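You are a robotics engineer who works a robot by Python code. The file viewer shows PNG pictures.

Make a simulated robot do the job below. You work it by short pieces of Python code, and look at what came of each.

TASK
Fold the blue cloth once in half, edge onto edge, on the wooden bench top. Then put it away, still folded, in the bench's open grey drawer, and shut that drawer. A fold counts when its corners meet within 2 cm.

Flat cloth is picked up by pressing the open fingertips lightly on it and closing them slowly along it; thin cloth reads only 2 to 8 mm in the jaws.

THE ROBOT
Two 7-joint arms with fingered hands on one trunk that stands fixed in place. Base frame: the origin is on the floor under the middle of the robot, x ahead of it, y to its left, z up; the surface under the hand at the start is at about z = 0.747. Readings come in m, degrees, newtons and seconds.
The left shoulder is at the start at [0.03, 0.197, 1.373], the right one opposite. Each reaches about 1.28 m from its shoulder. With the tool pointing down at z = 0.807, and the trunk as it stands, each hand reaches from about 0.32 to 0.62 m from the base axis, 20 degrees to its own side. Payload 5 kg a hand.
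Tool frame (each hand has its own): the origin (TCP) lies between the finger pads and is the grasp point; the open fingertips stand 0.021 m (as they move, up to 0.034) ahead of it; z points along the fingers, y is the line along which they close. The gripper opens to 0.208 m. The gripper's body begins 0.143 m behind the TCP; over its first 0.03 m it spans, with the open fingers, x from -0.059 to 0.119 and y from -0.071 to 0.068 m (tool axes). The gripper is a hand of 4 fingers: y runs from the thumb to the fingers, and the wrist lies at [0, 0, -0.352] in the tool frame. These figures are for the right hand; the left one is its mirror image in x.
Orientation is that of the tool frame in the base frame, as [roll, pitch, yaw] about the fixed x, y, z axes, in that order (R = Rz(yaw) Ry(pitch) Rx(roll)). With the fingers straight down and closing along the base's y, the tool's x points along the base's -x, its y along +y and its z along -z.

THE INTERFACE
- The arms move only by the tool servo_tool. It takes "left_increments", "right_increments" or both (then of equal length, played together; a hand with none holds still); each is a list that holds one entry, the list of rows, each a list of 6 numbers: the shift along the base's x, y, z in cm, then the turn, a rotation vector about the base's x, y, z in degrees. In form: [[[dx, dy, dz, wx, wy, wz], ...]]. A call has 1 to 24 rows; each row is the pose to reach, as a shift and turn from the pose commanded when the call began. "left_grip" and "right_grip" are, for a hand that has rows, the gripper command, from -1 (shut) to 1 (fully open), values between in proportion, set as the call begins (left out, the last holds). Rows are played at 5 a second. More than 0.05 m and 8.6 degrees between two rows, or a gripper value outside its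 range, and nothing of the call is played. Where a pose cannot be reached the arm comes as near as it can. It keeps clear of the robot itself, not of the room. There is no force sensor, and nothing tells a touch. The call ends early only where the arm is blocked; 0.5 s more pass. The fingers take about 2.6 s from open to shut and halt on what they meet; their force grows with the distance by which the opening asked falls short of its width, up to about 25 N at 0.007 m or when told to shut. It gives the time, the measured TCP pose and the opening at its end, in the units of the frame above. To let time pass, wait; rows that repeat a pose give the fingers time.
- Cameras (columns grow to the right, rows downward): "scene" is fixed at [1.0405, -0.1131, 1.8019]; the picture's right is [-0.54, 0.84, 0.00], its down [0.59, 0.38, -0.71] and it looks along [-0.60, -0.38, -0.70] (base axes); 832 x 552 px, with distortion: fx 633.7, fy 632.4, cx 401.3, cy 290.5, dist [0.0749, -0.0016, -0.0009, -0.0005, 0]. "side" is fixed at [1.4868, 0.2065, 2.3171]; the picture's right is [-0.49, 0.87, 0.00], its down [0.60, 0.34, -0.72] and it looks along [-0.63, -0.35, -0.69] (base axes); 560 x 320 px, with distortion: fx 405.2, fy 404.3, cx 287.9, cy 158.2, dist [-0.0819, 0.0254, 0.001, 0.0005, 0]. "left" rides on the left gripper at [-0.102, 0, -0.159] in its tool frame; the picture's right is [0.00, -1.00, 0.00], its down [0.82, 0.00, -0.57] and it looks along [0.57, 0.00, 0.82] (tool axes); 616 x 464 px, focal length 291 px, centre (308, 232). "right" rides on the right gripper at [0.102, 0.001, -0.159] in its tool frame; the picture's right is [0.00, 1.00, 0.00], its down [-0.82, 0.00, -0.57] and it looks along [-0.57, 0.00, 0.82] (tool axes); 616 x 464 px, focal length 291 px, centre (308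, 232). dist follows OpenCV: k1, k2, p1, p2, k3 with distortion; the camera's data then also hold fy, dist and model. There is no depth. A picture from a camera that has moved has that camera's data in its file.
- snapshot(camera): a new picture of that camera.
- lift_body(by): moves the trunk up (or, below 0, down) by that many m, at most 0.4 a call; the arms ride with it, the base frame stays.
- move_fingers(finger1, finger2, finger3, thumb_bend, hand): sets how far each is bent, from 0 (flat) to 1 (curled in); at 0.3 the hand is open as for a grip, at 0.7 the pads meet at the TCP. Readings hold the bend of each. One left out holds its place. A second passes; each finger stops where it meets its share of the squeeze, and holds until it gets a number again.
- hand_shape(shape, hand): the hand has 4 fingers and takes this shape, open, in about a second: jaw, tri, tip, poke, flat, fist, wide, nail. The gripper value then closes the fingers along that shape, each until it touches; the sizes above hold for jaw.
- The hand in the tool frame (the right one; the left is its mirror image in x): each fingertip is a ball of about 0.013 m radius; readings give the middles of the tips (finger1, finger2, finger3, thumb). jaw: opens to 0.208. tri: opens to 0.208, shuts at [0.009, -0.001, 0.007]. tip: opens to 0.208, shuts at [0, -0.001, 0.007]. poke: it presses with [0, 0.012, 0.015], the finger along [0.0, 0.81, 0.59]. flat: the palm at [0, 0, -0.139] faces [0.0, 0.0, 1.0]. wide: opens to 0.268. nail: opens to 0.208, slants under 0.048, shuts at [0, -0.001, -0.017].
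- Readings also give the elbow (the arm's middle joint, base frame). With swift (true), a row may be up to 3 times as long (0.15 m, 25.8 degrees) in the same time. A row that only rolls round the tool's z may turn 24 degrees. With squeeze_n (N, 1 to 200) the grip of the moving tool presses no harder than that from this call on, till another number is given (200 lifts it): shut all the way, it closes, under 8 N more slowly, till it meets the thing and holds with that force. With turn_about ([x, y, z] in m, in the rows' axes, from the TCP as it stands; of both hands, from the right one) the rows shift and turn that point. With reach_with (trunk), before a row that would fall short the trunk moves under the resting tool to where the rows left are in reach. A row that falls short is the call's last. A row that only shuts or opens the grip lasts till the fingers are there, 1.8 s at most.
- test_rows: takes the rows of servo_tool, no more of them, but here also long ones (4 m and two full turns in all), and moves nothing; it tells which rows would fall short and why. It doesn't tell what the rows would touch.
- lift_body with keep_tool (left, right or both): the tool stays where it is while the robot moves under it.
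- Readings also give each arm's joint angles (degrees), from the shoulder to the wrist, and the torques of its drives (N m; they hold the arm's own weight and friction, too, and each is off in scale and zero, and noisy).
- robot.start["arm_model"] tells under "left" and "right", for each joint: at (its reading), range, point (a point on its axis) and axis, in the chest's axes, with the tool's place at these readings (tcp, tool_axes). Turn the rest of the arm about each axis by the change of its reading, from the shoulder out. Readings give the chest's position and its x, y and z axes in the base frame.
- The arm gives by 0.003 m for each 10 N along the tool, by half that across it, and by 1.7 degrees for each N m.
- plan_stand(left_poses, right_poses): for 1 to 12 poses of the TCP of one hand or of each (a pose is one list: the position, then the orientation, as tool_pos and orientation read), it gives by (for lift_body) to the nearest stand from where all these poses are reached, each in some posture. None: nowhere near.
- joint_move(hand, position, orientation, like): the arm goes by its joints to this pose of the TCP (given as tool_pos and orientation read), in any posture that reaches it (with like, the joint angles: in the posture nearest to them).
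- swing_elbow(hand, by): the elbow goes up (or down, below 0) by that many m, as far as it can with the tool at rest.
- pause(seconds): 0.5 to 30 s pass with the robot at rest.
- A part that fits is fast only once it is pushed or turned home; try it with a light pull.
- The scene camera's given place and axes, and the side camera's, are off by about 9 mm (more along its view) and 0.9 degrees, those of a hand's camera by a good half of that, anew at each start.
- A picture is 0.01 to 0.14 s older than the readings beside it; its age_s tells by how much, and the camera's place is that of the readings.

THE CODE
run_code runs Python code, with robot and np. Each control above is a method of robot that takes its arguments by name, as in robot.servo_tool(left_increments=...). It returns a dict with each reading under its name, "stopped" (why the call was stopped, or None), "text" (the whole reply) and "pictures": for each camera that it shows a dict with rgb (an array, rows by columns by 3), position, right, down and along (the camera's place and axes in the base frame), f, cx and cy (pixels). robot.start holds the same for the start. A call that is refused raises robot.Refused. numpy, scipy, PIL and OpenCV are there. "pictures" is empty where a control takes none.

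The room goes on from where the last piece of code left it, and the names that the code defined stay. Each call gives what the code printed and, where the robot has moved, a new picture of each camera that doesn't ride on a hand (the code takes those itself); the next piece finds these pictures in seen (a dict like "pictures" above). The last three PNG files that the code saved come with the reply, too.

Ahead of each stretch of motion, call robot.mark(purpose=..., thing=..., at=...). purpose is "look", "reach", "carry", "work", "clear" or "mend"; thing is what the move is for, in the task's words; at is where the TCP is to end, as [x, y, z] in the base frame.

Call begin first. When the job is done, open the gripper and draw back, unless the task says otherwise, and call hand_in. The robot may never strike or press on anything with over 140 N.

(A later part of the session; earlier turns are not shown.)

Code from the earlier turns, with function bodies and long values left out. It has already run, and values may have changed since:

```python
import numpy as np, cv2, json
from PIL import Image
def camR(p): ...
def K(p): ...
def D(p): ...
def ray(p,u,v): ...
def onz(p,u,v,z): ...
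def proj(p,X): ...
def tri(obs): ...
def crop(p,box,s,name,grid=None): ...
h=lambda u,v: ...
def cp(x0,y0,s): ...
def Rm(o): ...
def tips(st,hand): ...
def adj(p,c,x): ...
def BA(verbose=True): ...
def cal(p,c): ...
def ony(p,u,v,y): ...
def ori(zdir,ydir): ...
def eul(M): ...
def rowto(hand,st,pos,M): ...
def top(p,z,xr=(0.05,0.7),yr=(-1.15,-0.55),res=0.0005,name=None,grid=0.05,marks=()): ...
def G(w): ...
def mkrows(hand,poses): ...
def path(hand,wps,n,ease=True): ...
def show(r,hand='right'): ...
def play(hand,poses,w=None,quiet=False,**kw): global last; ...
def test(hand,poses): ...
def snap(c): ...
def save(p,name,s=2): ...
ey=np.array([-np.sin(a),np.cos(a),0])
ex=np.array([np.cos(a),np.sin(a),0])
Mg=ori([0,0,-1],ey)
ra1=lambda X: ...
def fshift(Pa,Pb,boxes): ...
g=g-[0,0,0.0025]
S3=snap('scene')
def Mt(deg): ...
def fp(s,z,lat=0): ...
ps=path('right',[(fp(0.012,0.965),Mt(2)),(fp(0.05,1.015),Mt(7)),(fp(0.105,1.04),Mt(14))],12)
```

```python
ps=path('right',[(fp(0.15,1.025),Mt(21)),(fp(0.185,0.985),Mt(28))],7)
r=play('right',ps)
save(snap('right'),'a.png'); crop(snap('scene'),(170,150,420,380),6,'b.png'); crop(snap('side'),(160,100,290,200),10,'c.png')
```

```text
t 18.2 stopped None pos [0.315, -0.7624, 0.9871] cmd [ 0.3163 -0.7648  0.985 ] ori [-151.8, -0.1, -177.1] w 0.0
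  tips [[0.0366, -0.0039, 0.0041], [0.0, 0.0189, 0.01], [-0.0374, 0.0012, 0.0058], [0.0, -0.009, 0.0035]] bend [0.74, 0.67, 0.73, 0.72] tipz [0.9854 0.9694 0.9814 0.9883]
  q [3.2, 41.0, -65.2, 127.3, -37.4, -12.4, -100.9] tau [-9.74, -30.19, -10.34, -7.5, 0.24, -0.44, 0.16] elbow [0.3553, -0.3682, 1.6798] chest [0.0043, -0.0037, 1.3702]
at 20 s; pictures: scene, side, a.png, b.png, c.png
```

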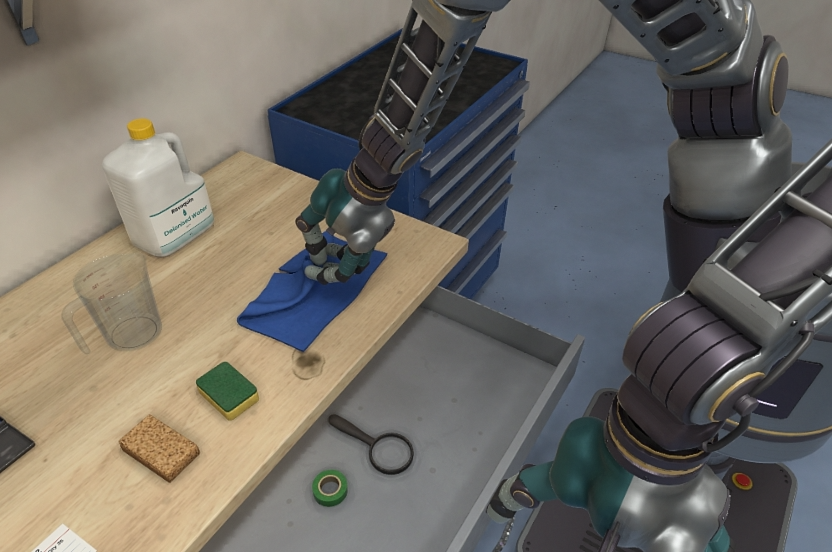

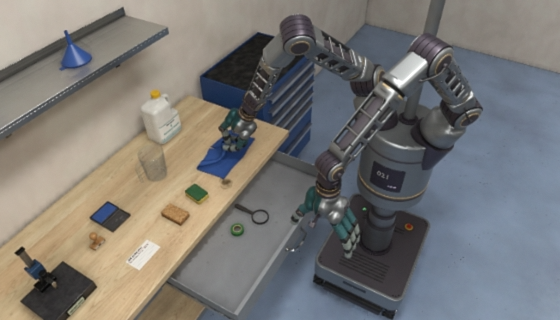

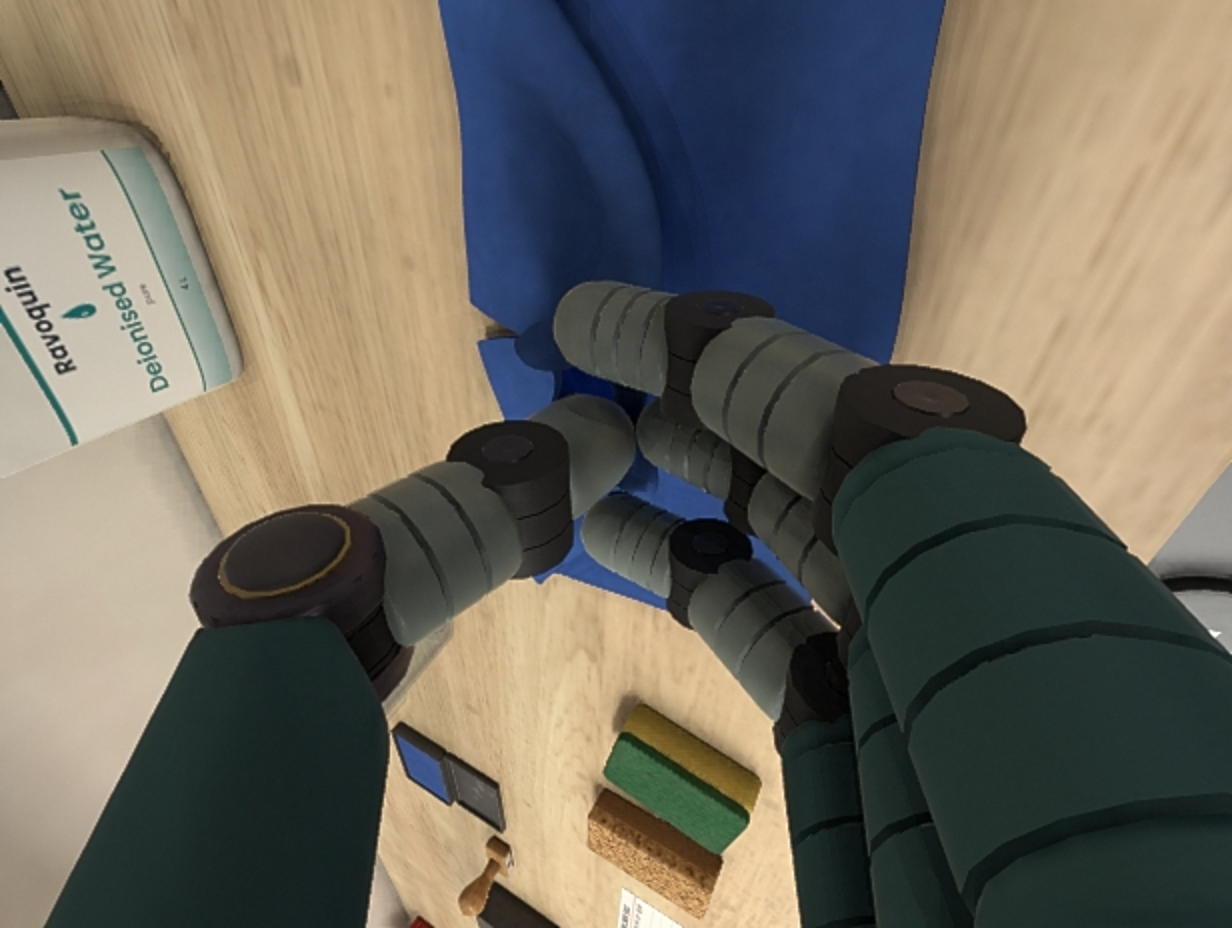

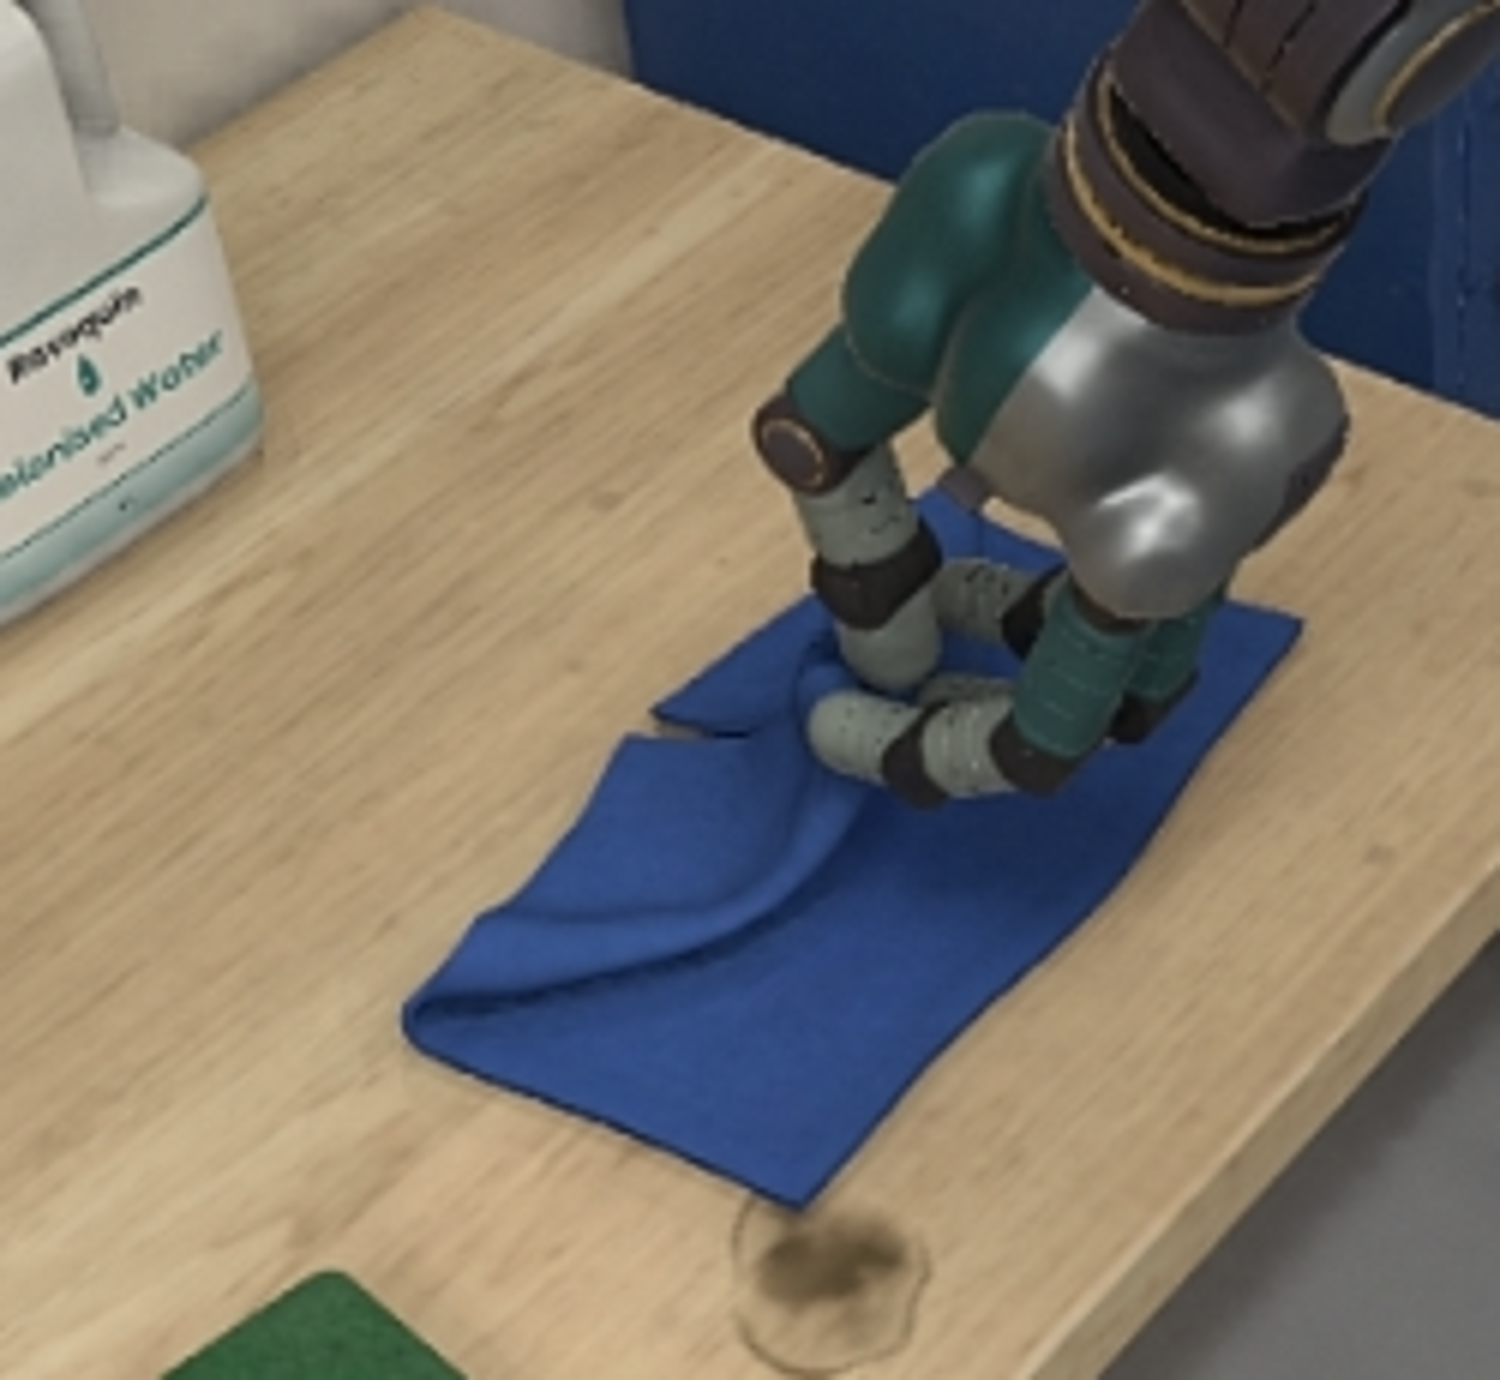

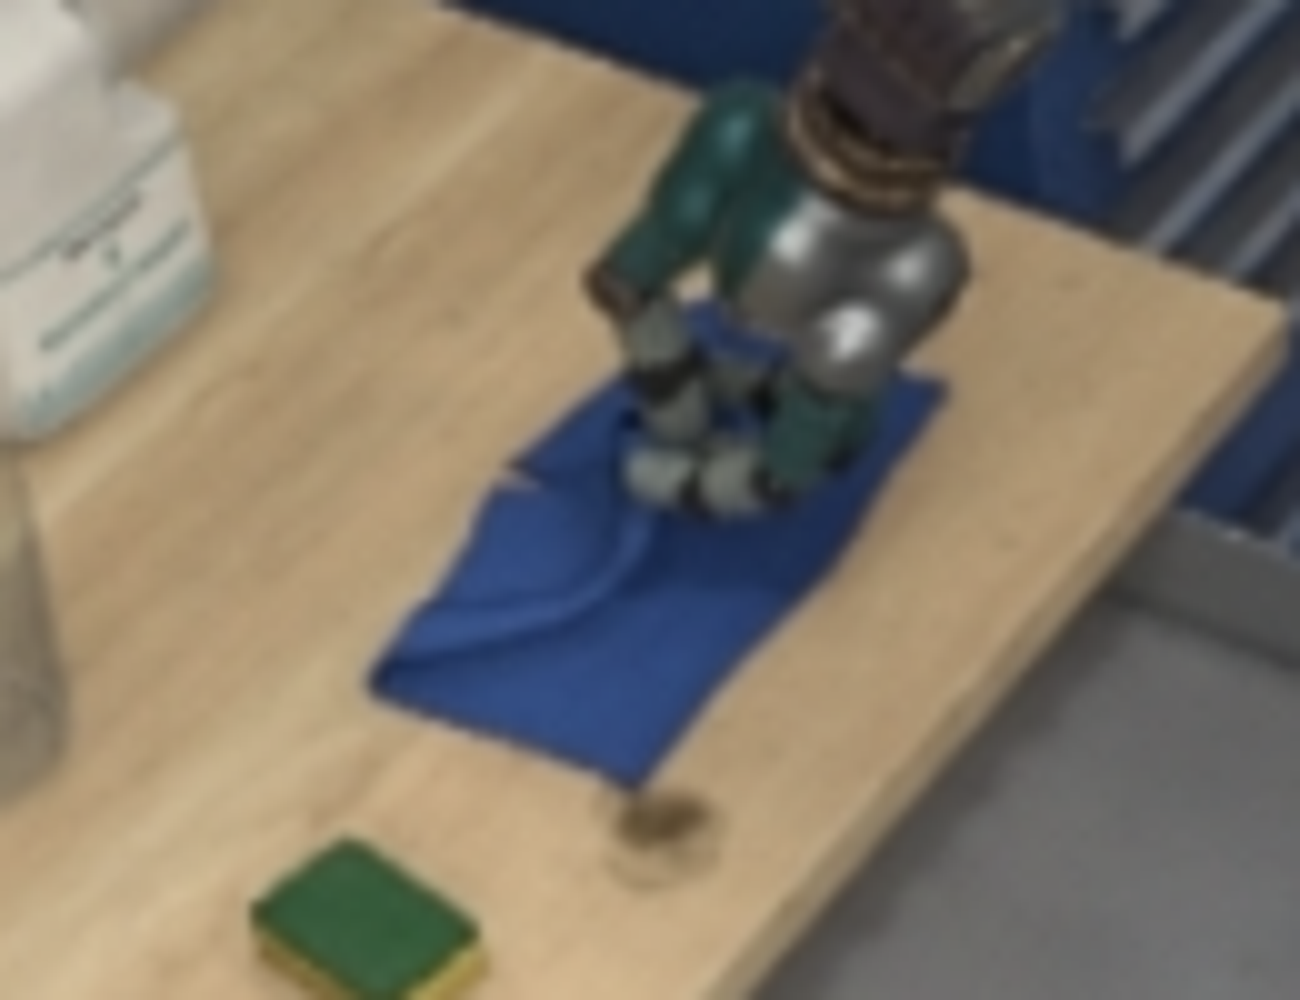

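```python
S4=snap('scene');R4=snap('right')
top(cal(S4,'scene'),0.910,xr=(0.1,0.55),yr=(-1.0,-0.62),res=0.0004,name='a.png');top(cal(R4,'right'),0.910,xr=(0.1,0.55),yr=(-1.0,-0.62),res=0.0004,name='b.png')
s6=cp(170,150,6)
print('A',tri([(cal(S4,'scene'),*s6(622,735)),(cal(R4,'right'),*h(478,340))]))
print('B',tri([(cal(S4,'scene'),*s6(652,712)),(cal(R4,'right'),*h(470,300))]))
for tilt in (10,20,30):
    t=np.radians(tilt); M=ori([0.3*np.sin(t),-np.sin(t),-np.cos(t)],[1,0,0])
    print(tilt,[robot.plan_stand(left_poses=[pos+eul(M)])['text'] for pos in ([0.45,-0.71,0.925],[0.19,-0.73,0.925],[0.45,-0.62,0.925])])
```

```text
A (array([ 0.3391, -0.8846,  0.9129]), [0.0011, 0.0011])
B (array([ 0.3205, -0.8886,  0.9093]), [0.0001, 0.0001])
10 ['by: None', 'by: None', 'by: 0.0']
20 ['by: None', 'by: 0.0', 'by: -0.1']
30 ['by: -0.1', 'by: -0.1', 'by: -0.1']
at 24 s; pictures: scene, side, a.png, b.png
```

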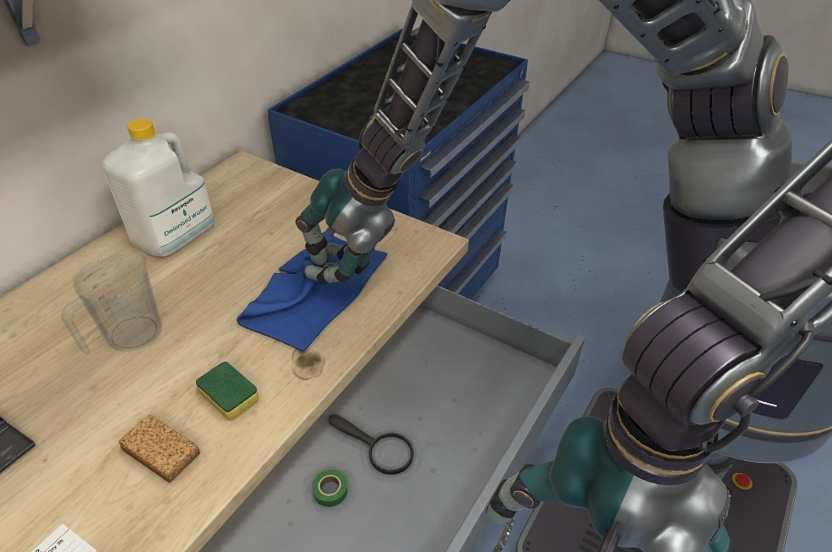

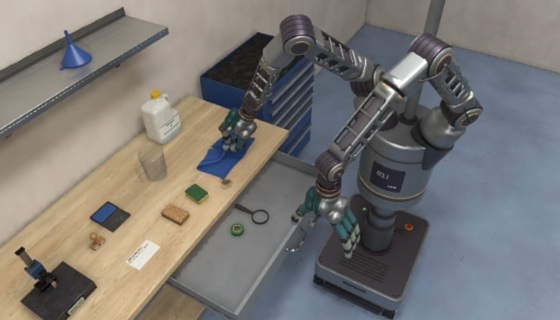

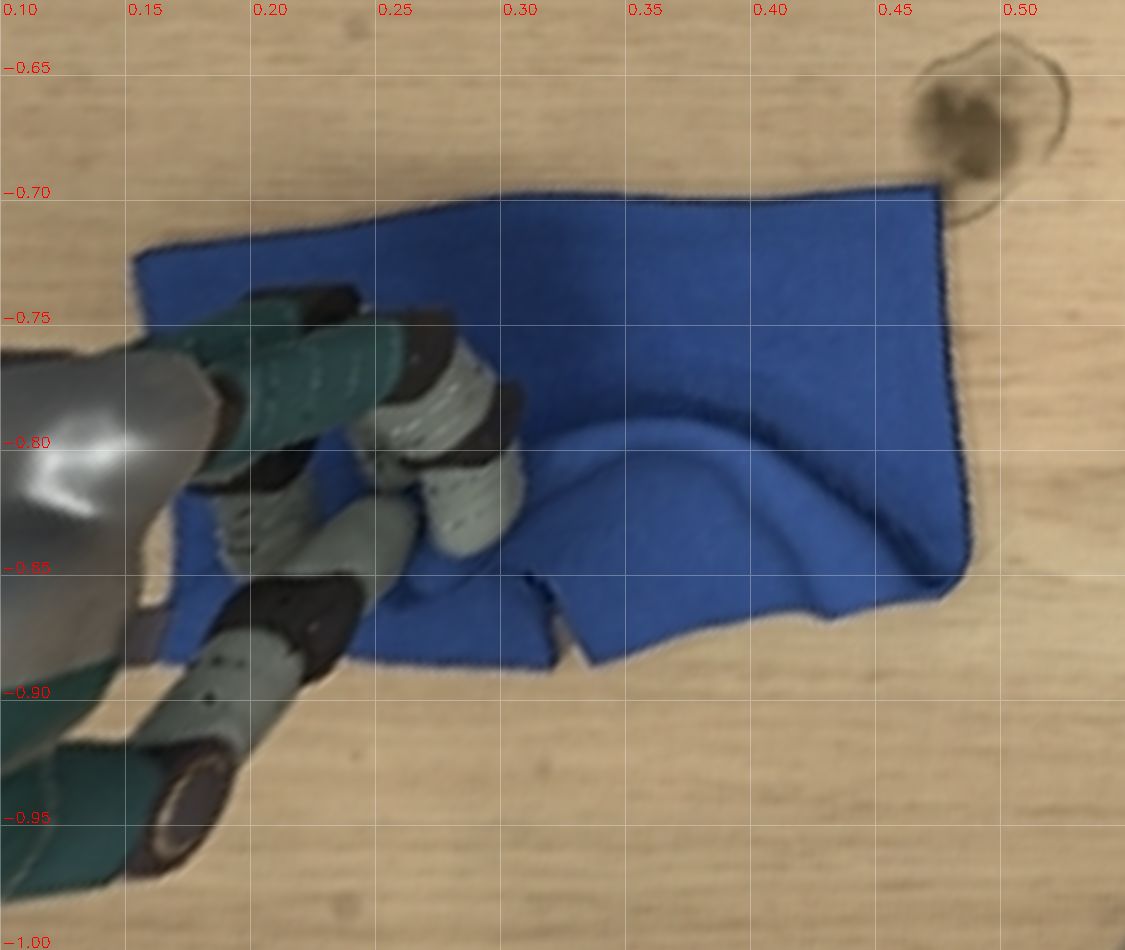

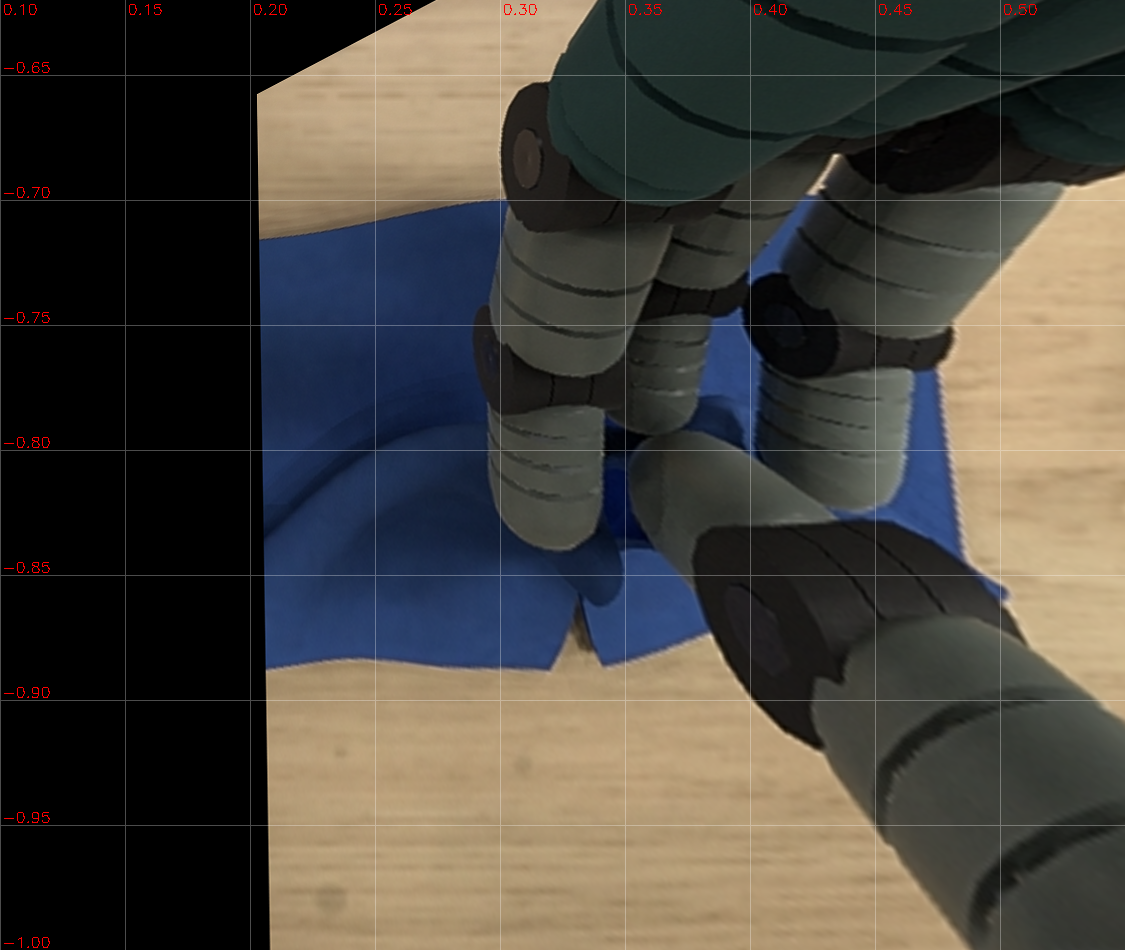

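```python
ps=path('right',[(fp(0.198,0.962),Mt(19)),(fp(0.203,0.938),Mt(10))],6)
test('right',ps)
r=play('right',ps)
robot.mark(purpose='clear',thing='blue cloth',at=[0.33,-0.78,1.02])
r=play('right',[(fp(0.203,0.939),Mt(10)),(fp(0.203,0.944),Mt(10)),(fp(0.203,0.958),Mt(9)),(fp(0.198,0.98),Mt(6)),(fp(0.188,1.005),Mt(3)),(fp(0.175,1.025),Mt(0))],w=0.06)
save(snap('right'),'a.png'); crop(snap('scene'),(170,150,420,380),6,'b.png')
```

```text
every row is in reach
right fingertips at the last pose, as now bent (base frame): [[0.278, -0.751, 0.936], [0.314, -0.727, 0.925], [0.352, -0.743, 0.935], [0.316, -0.752, 0.939]]
t 30.0 stopped None pos [0.3159, -0.7432, 0.9393] cmd [ 0.3154 -0.7468  0.938 ] ori [-169.9, -0.3, -176.8] w 0.0
  tips [[0.0366, -0.0039, 0.0041], [-0.0005, 0.0195, 0.0111], [-0.0373, 0.0004, 0.0044], [0.0, -0.0071, 0.0015]] bend [0.74, 0.67, 0.74, 0.73] tipz [0.9361 0.9249 0.9347 0.9391]
  q [50.5, 26.6, -11.4, 116.0, -40.5, 14.4, -115.4] tau [-6.25, -43.55, 2.19, -9.18, -0.14, -0.06, 0.05] elbow [0.1842, -0.5263, 1.6878] chest [0.004, -0.0042, 1.3707]
t 32.3 stopped None pos [0.3158, -0.7715, 1.0269] cmd [ 0.3168 -0.7747  1.025 ] ori [-179.7, -0.2, -176.9] w 0.0591
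  tips [[0.0366, 0.0432, 0.0093], [-0.0002, 0.0431, 0.0078], [-0.0371, 0.0432, 0.0083], [0.0, -0.0445, 0.0058]] bend [0.58, 0.58, 0.58, 0.59] tipz [1.0175 1.0189 1.0182 1.0213]
  q [68.3, 21.9, 8.0, 103.8, -20.8, 38.2, -139.8] tau [-5.05, -45.98, 5.99, -13.22, 0.2, 0.43, -0.07] elbow [0.1155, -0.5345, 1.7054] chest [0.0044, -0.0043, 1.3725]
at 32 s; pictures: scene, side, a.png, b.png
```

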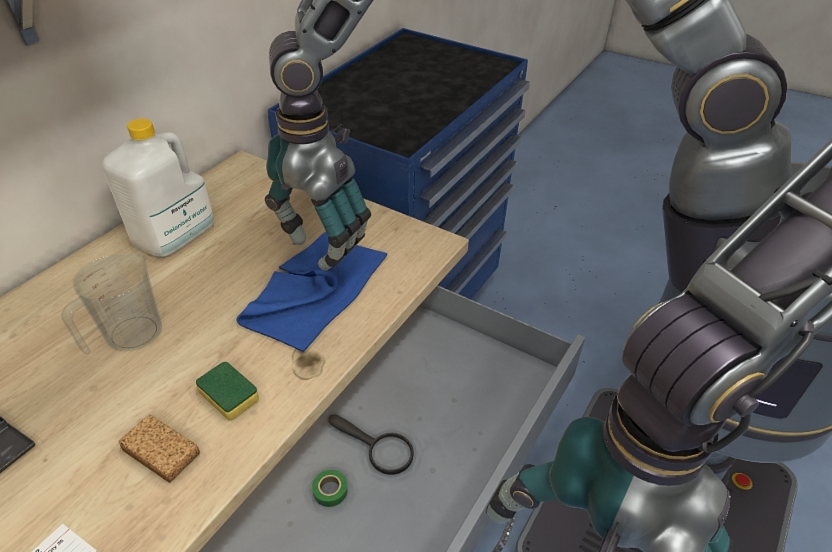

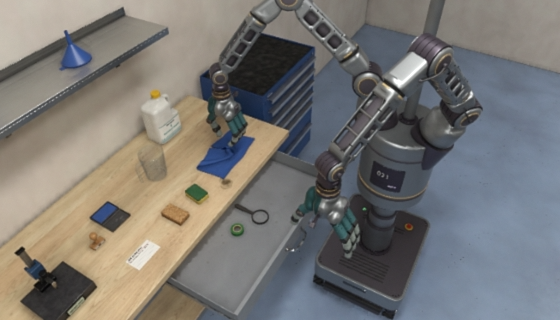

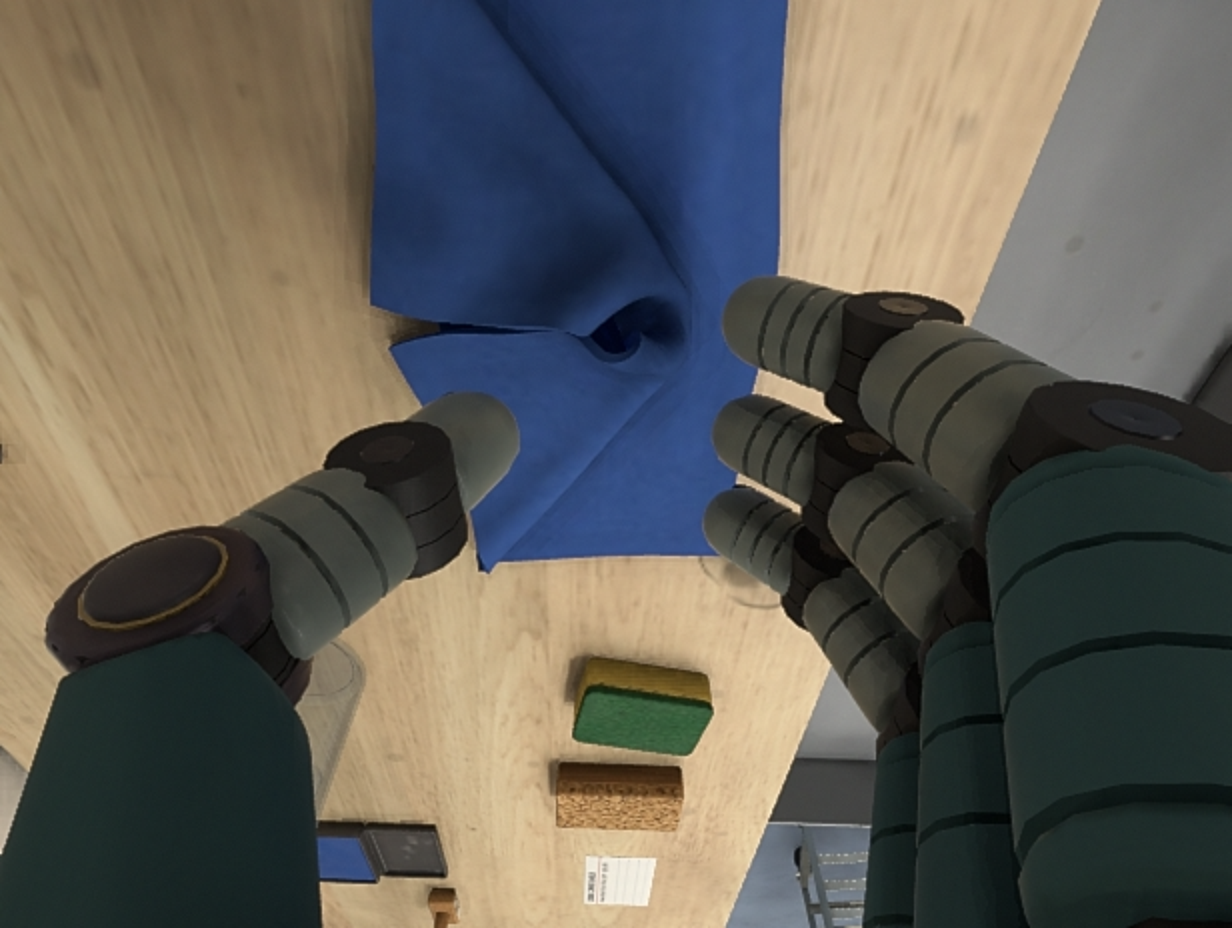

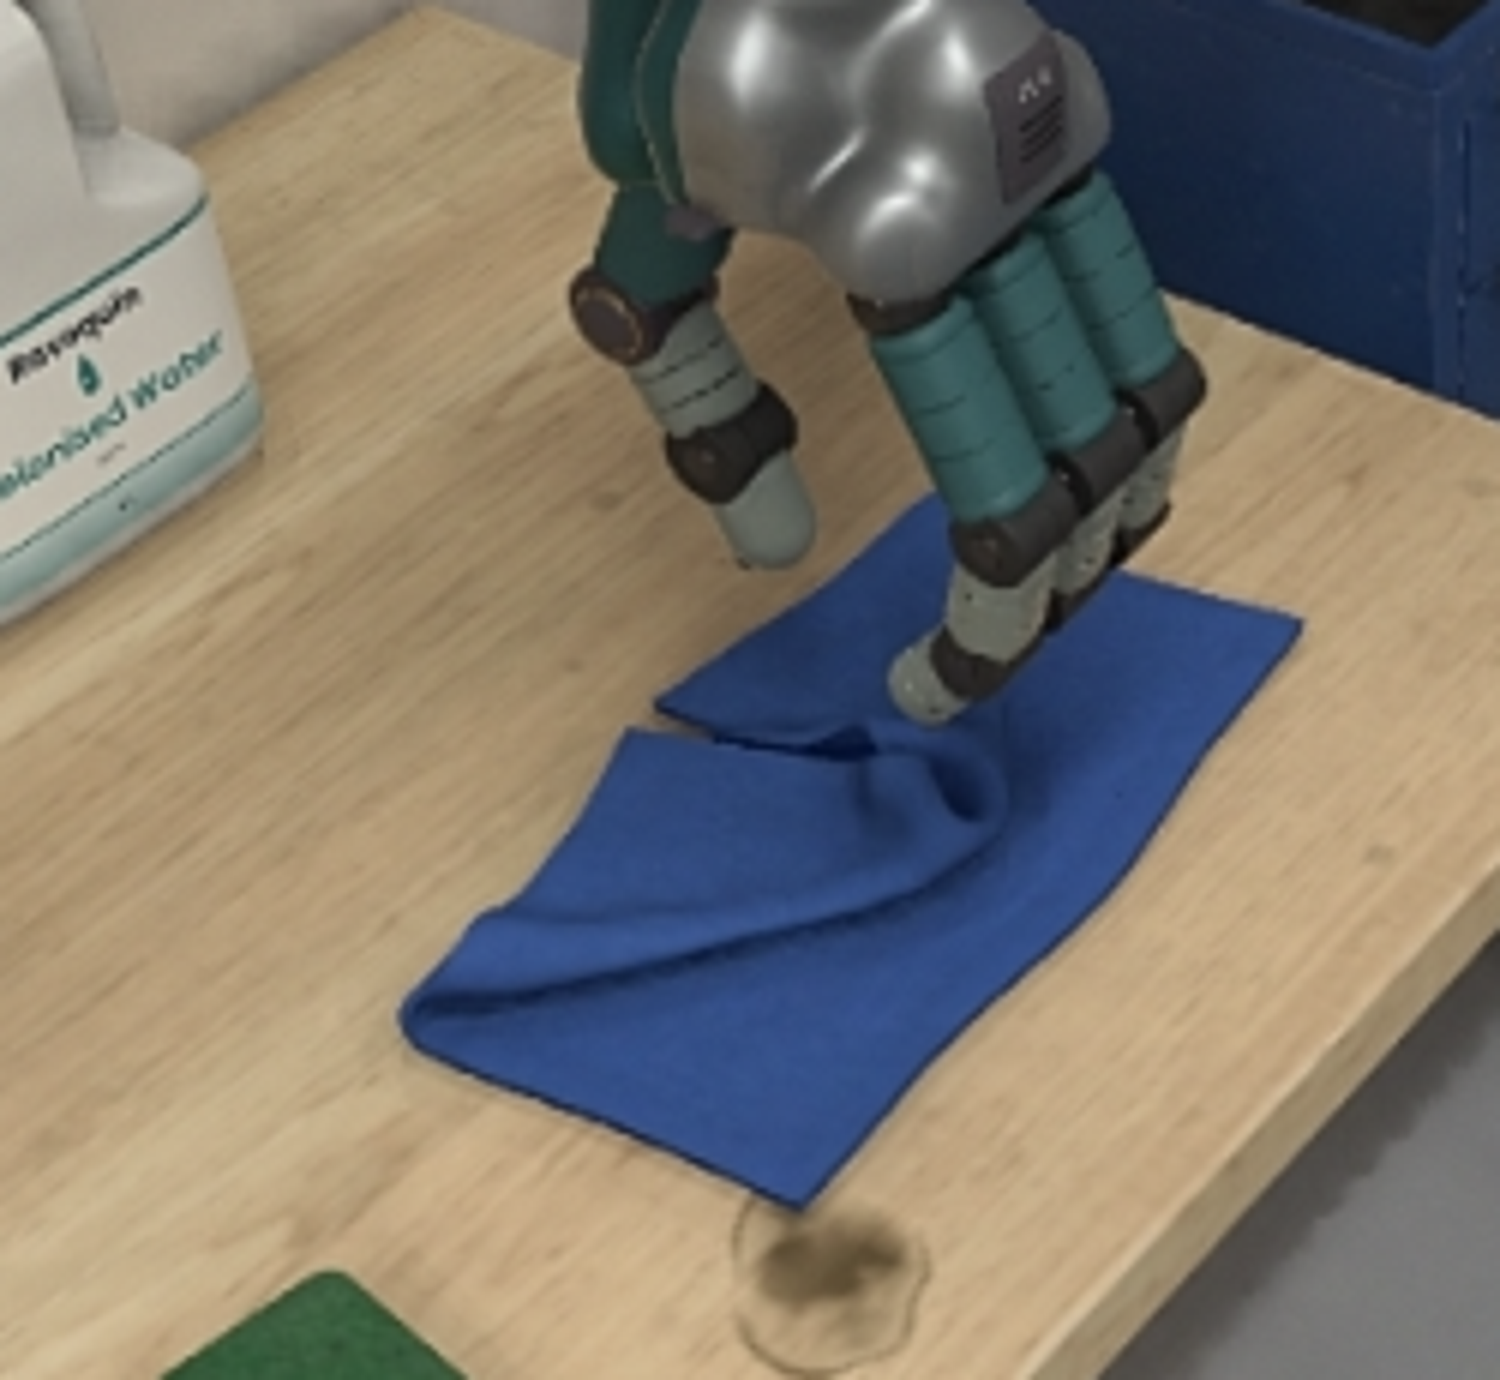

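```python
S5=snap('scene');R5=snap('right')
def enh(name,gam=0.6):
    im=np.array(Image.open(name)).astype(float)/255; Image.fromarray((255*im**gam).astype('u1')).save(name)
top(cal(R5,'right'),0.910,xr=(0.15,0.55),yr=(-0.95,-0.65),res=0.0003,name='b.png'); enh('b.png')
print('A',tri([(cal(S5,'scene'),*s6(626,728)),(cal(R5,'right'),*h(390,348))]))
print('B',tri([(cal(S5,'scene'),*s6(654,705)),(cal(R5,'right'),*h(370,303))]))
print('crease',onz(cal(R5,'right'),*h(440,327),0.911),onz(cal(S5,'scene'),*s6(715,740),0.911))
def Mh(az,tilt=0):
    # fingers on the side of azimuth az (deg); tilt>0: the hand leans so that the finger side is raised
    d=np.array([np.cos(np.radians(az)),np.sin(np.radians(az)),0]); t=np.radians(tilt); dn=np.array([0,0,-1.])
    return ori(dn*np.cos(t)+d*np.sin(t),d*np.cos(t)-dn*np.sin(t))
for az,p in ((55,[0.35,-0.87,0.93]),(135,[0.31,-0.87,0.93]),(120,[0.31,-0.87,0.93])):
    print(az);test('right',path('right',[(p,Mh(az,8))],10)+[(np.array(p)+[0,-0.03,0],Mh(az,0))])
```

```text
A (array([ 0.3387, -0.8822,  0.9176]), [0.0008, 0.0008])
B (array([ 0.3187, -0.8893,  0.911 ]), [0.0003, 0.0003])
crease [ 0.329 -0.858  0.911] [ 0.3213 -0.8587  0.911 ]
55
every row is in reach
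right fingertips at the last pose, as now bent (base frame): [[0.344, -0.841, 0.923], [0.375, -0.863, 0.924], [0.405, -0.884, 0.923], [0.324, -0.935, 0.926]]
135
every row is in reach
right fingertips at the last pose, as now bent (base frame): [[0.253, -0.894, 0.923], [0.279, -0.867, 0.924], [0.306, -0.841, 0.923], [0.342, -0.93, 0.926]]
120
every row is in reach
right fingertips at the last pose, as now bent (base frame): [[0.256, -0.879, 0.923], [0.288, -0.861, 0.924], [0.32, -0.842, 0.923], [0.332, -0.937, 0.926]]
at 32 s; pictures: scene, side, b.png
```

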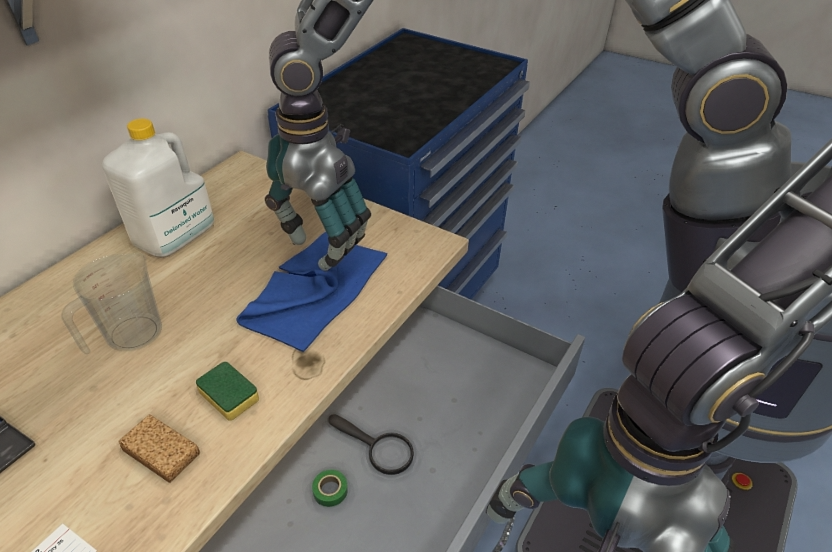

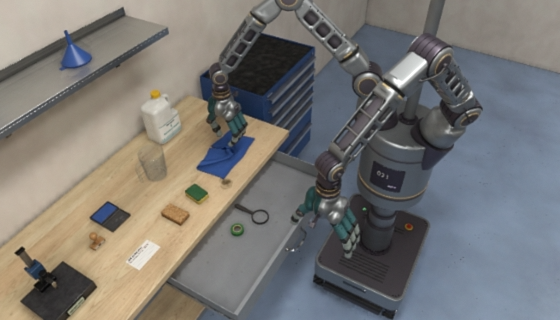

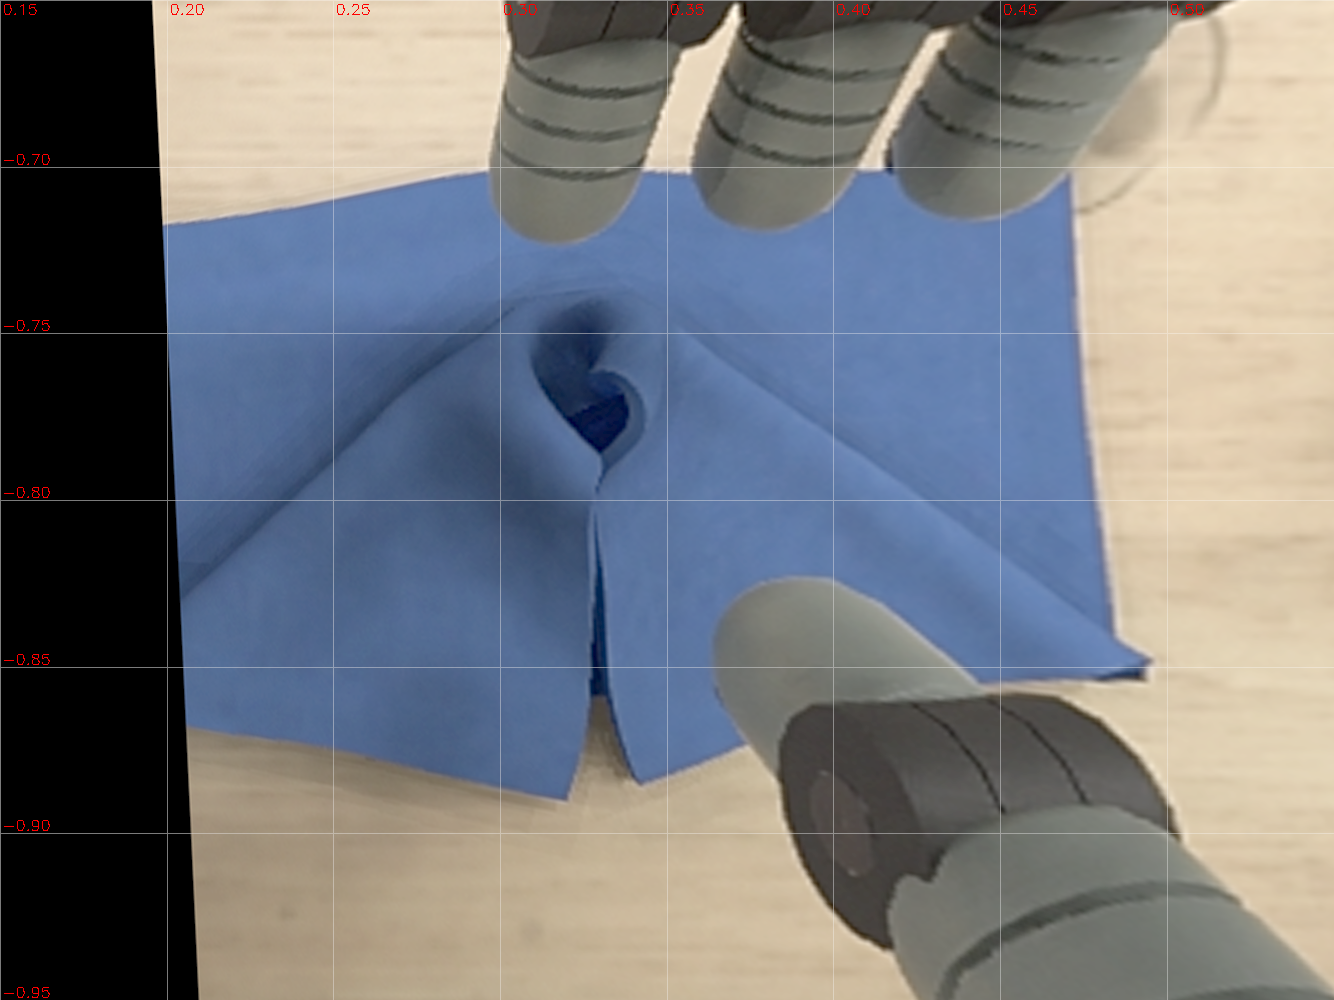

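```python
robot.mark(purpose='reach',thing='blue cloth (trailing corner)',at=[0.367,-0.853,0.935])
r=robot.hand_shape(shape='tip',hand='right'); show(r)
OFF=np.array([-0.0003,0.0025,0.002])   # measured minus commanded
def tcp_for(pt_world,M,pt_tool): return np.array(pt_world)-M@np.array(pt_tool)
TH=[0,-0.039,0.006]
MA=Mh(47,12)
thA=np.array([0.3445,-0.8745,0.905+0.003+0.015])
pA=tcp_for(thA,MA,TH)-OFF
print(pA)
ps=path('right',[(pA+[0,0,0.032],MA)],10)
r=play('right',ps,w=0.047)
R6=snap('right'); save(R6,'a.png'); crop(snap('scene'),(170,150,420,380),6,'b.png')
```

```text
t 33.2 stopped None pos [0.3159, -0.7714, 1.0269] cmd [ 0.3168 -0.7747  1.025 ] ori [-179.8, -0.2, -176.9] w 0.1991
  tips [[0.0363, 0.1604, -0.0175], [0.0, 0.1163, 0.0093], [-0.0372, 0.1596, -0.0164], [0.0, -0.115, 0.0072]] bend [0.02, 0.3, 0.02, 0.32] tipz [1.044  1.0172 1.0426 1.0201]
  q [68.3, 22.0, 8.1, 103.7, -20.7, 38.3, -139.9] tau [-5.79, -46.89, 5.5, -12.98, 0.1, 0.39, 0.05] elbow [0.1155, -0.5345, 1.7054] chest [0.0044, -0.0043, 1.3725]
[ 0.37  -0.85   0.935]
t 36.5 stopped None pos [0.3699, -0.8496, 0.9686] cmd [ 0.37  -0.85   0.967] ori [168.1, 0.1, 137.2] w 0.0455
  tips [[0.037, 0.1614, -0.0173], [-0.0006, 0.0312, 0.0074], [-0.0368, 0.1597, -0.0142], [-0.0004, -0.0375, 0.0045]] bend [0.01, 0.64, 0.02, 0.61] tipz [1.0187 0.9678 1.0155 0.9565]
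  q [70.9, 37.2, 5.9, 80.5, -0.7, 48.7, -114.8] tau [-6.58, -54.56, 6.12, -14.84, 0.92, 0.76, 0.11] elbow [0.141, -0.6027, 1.6047] chest [0.0045, -0.0047, 1.3725]
at 36 s; pictures: scene, side, a.png, b.png
```

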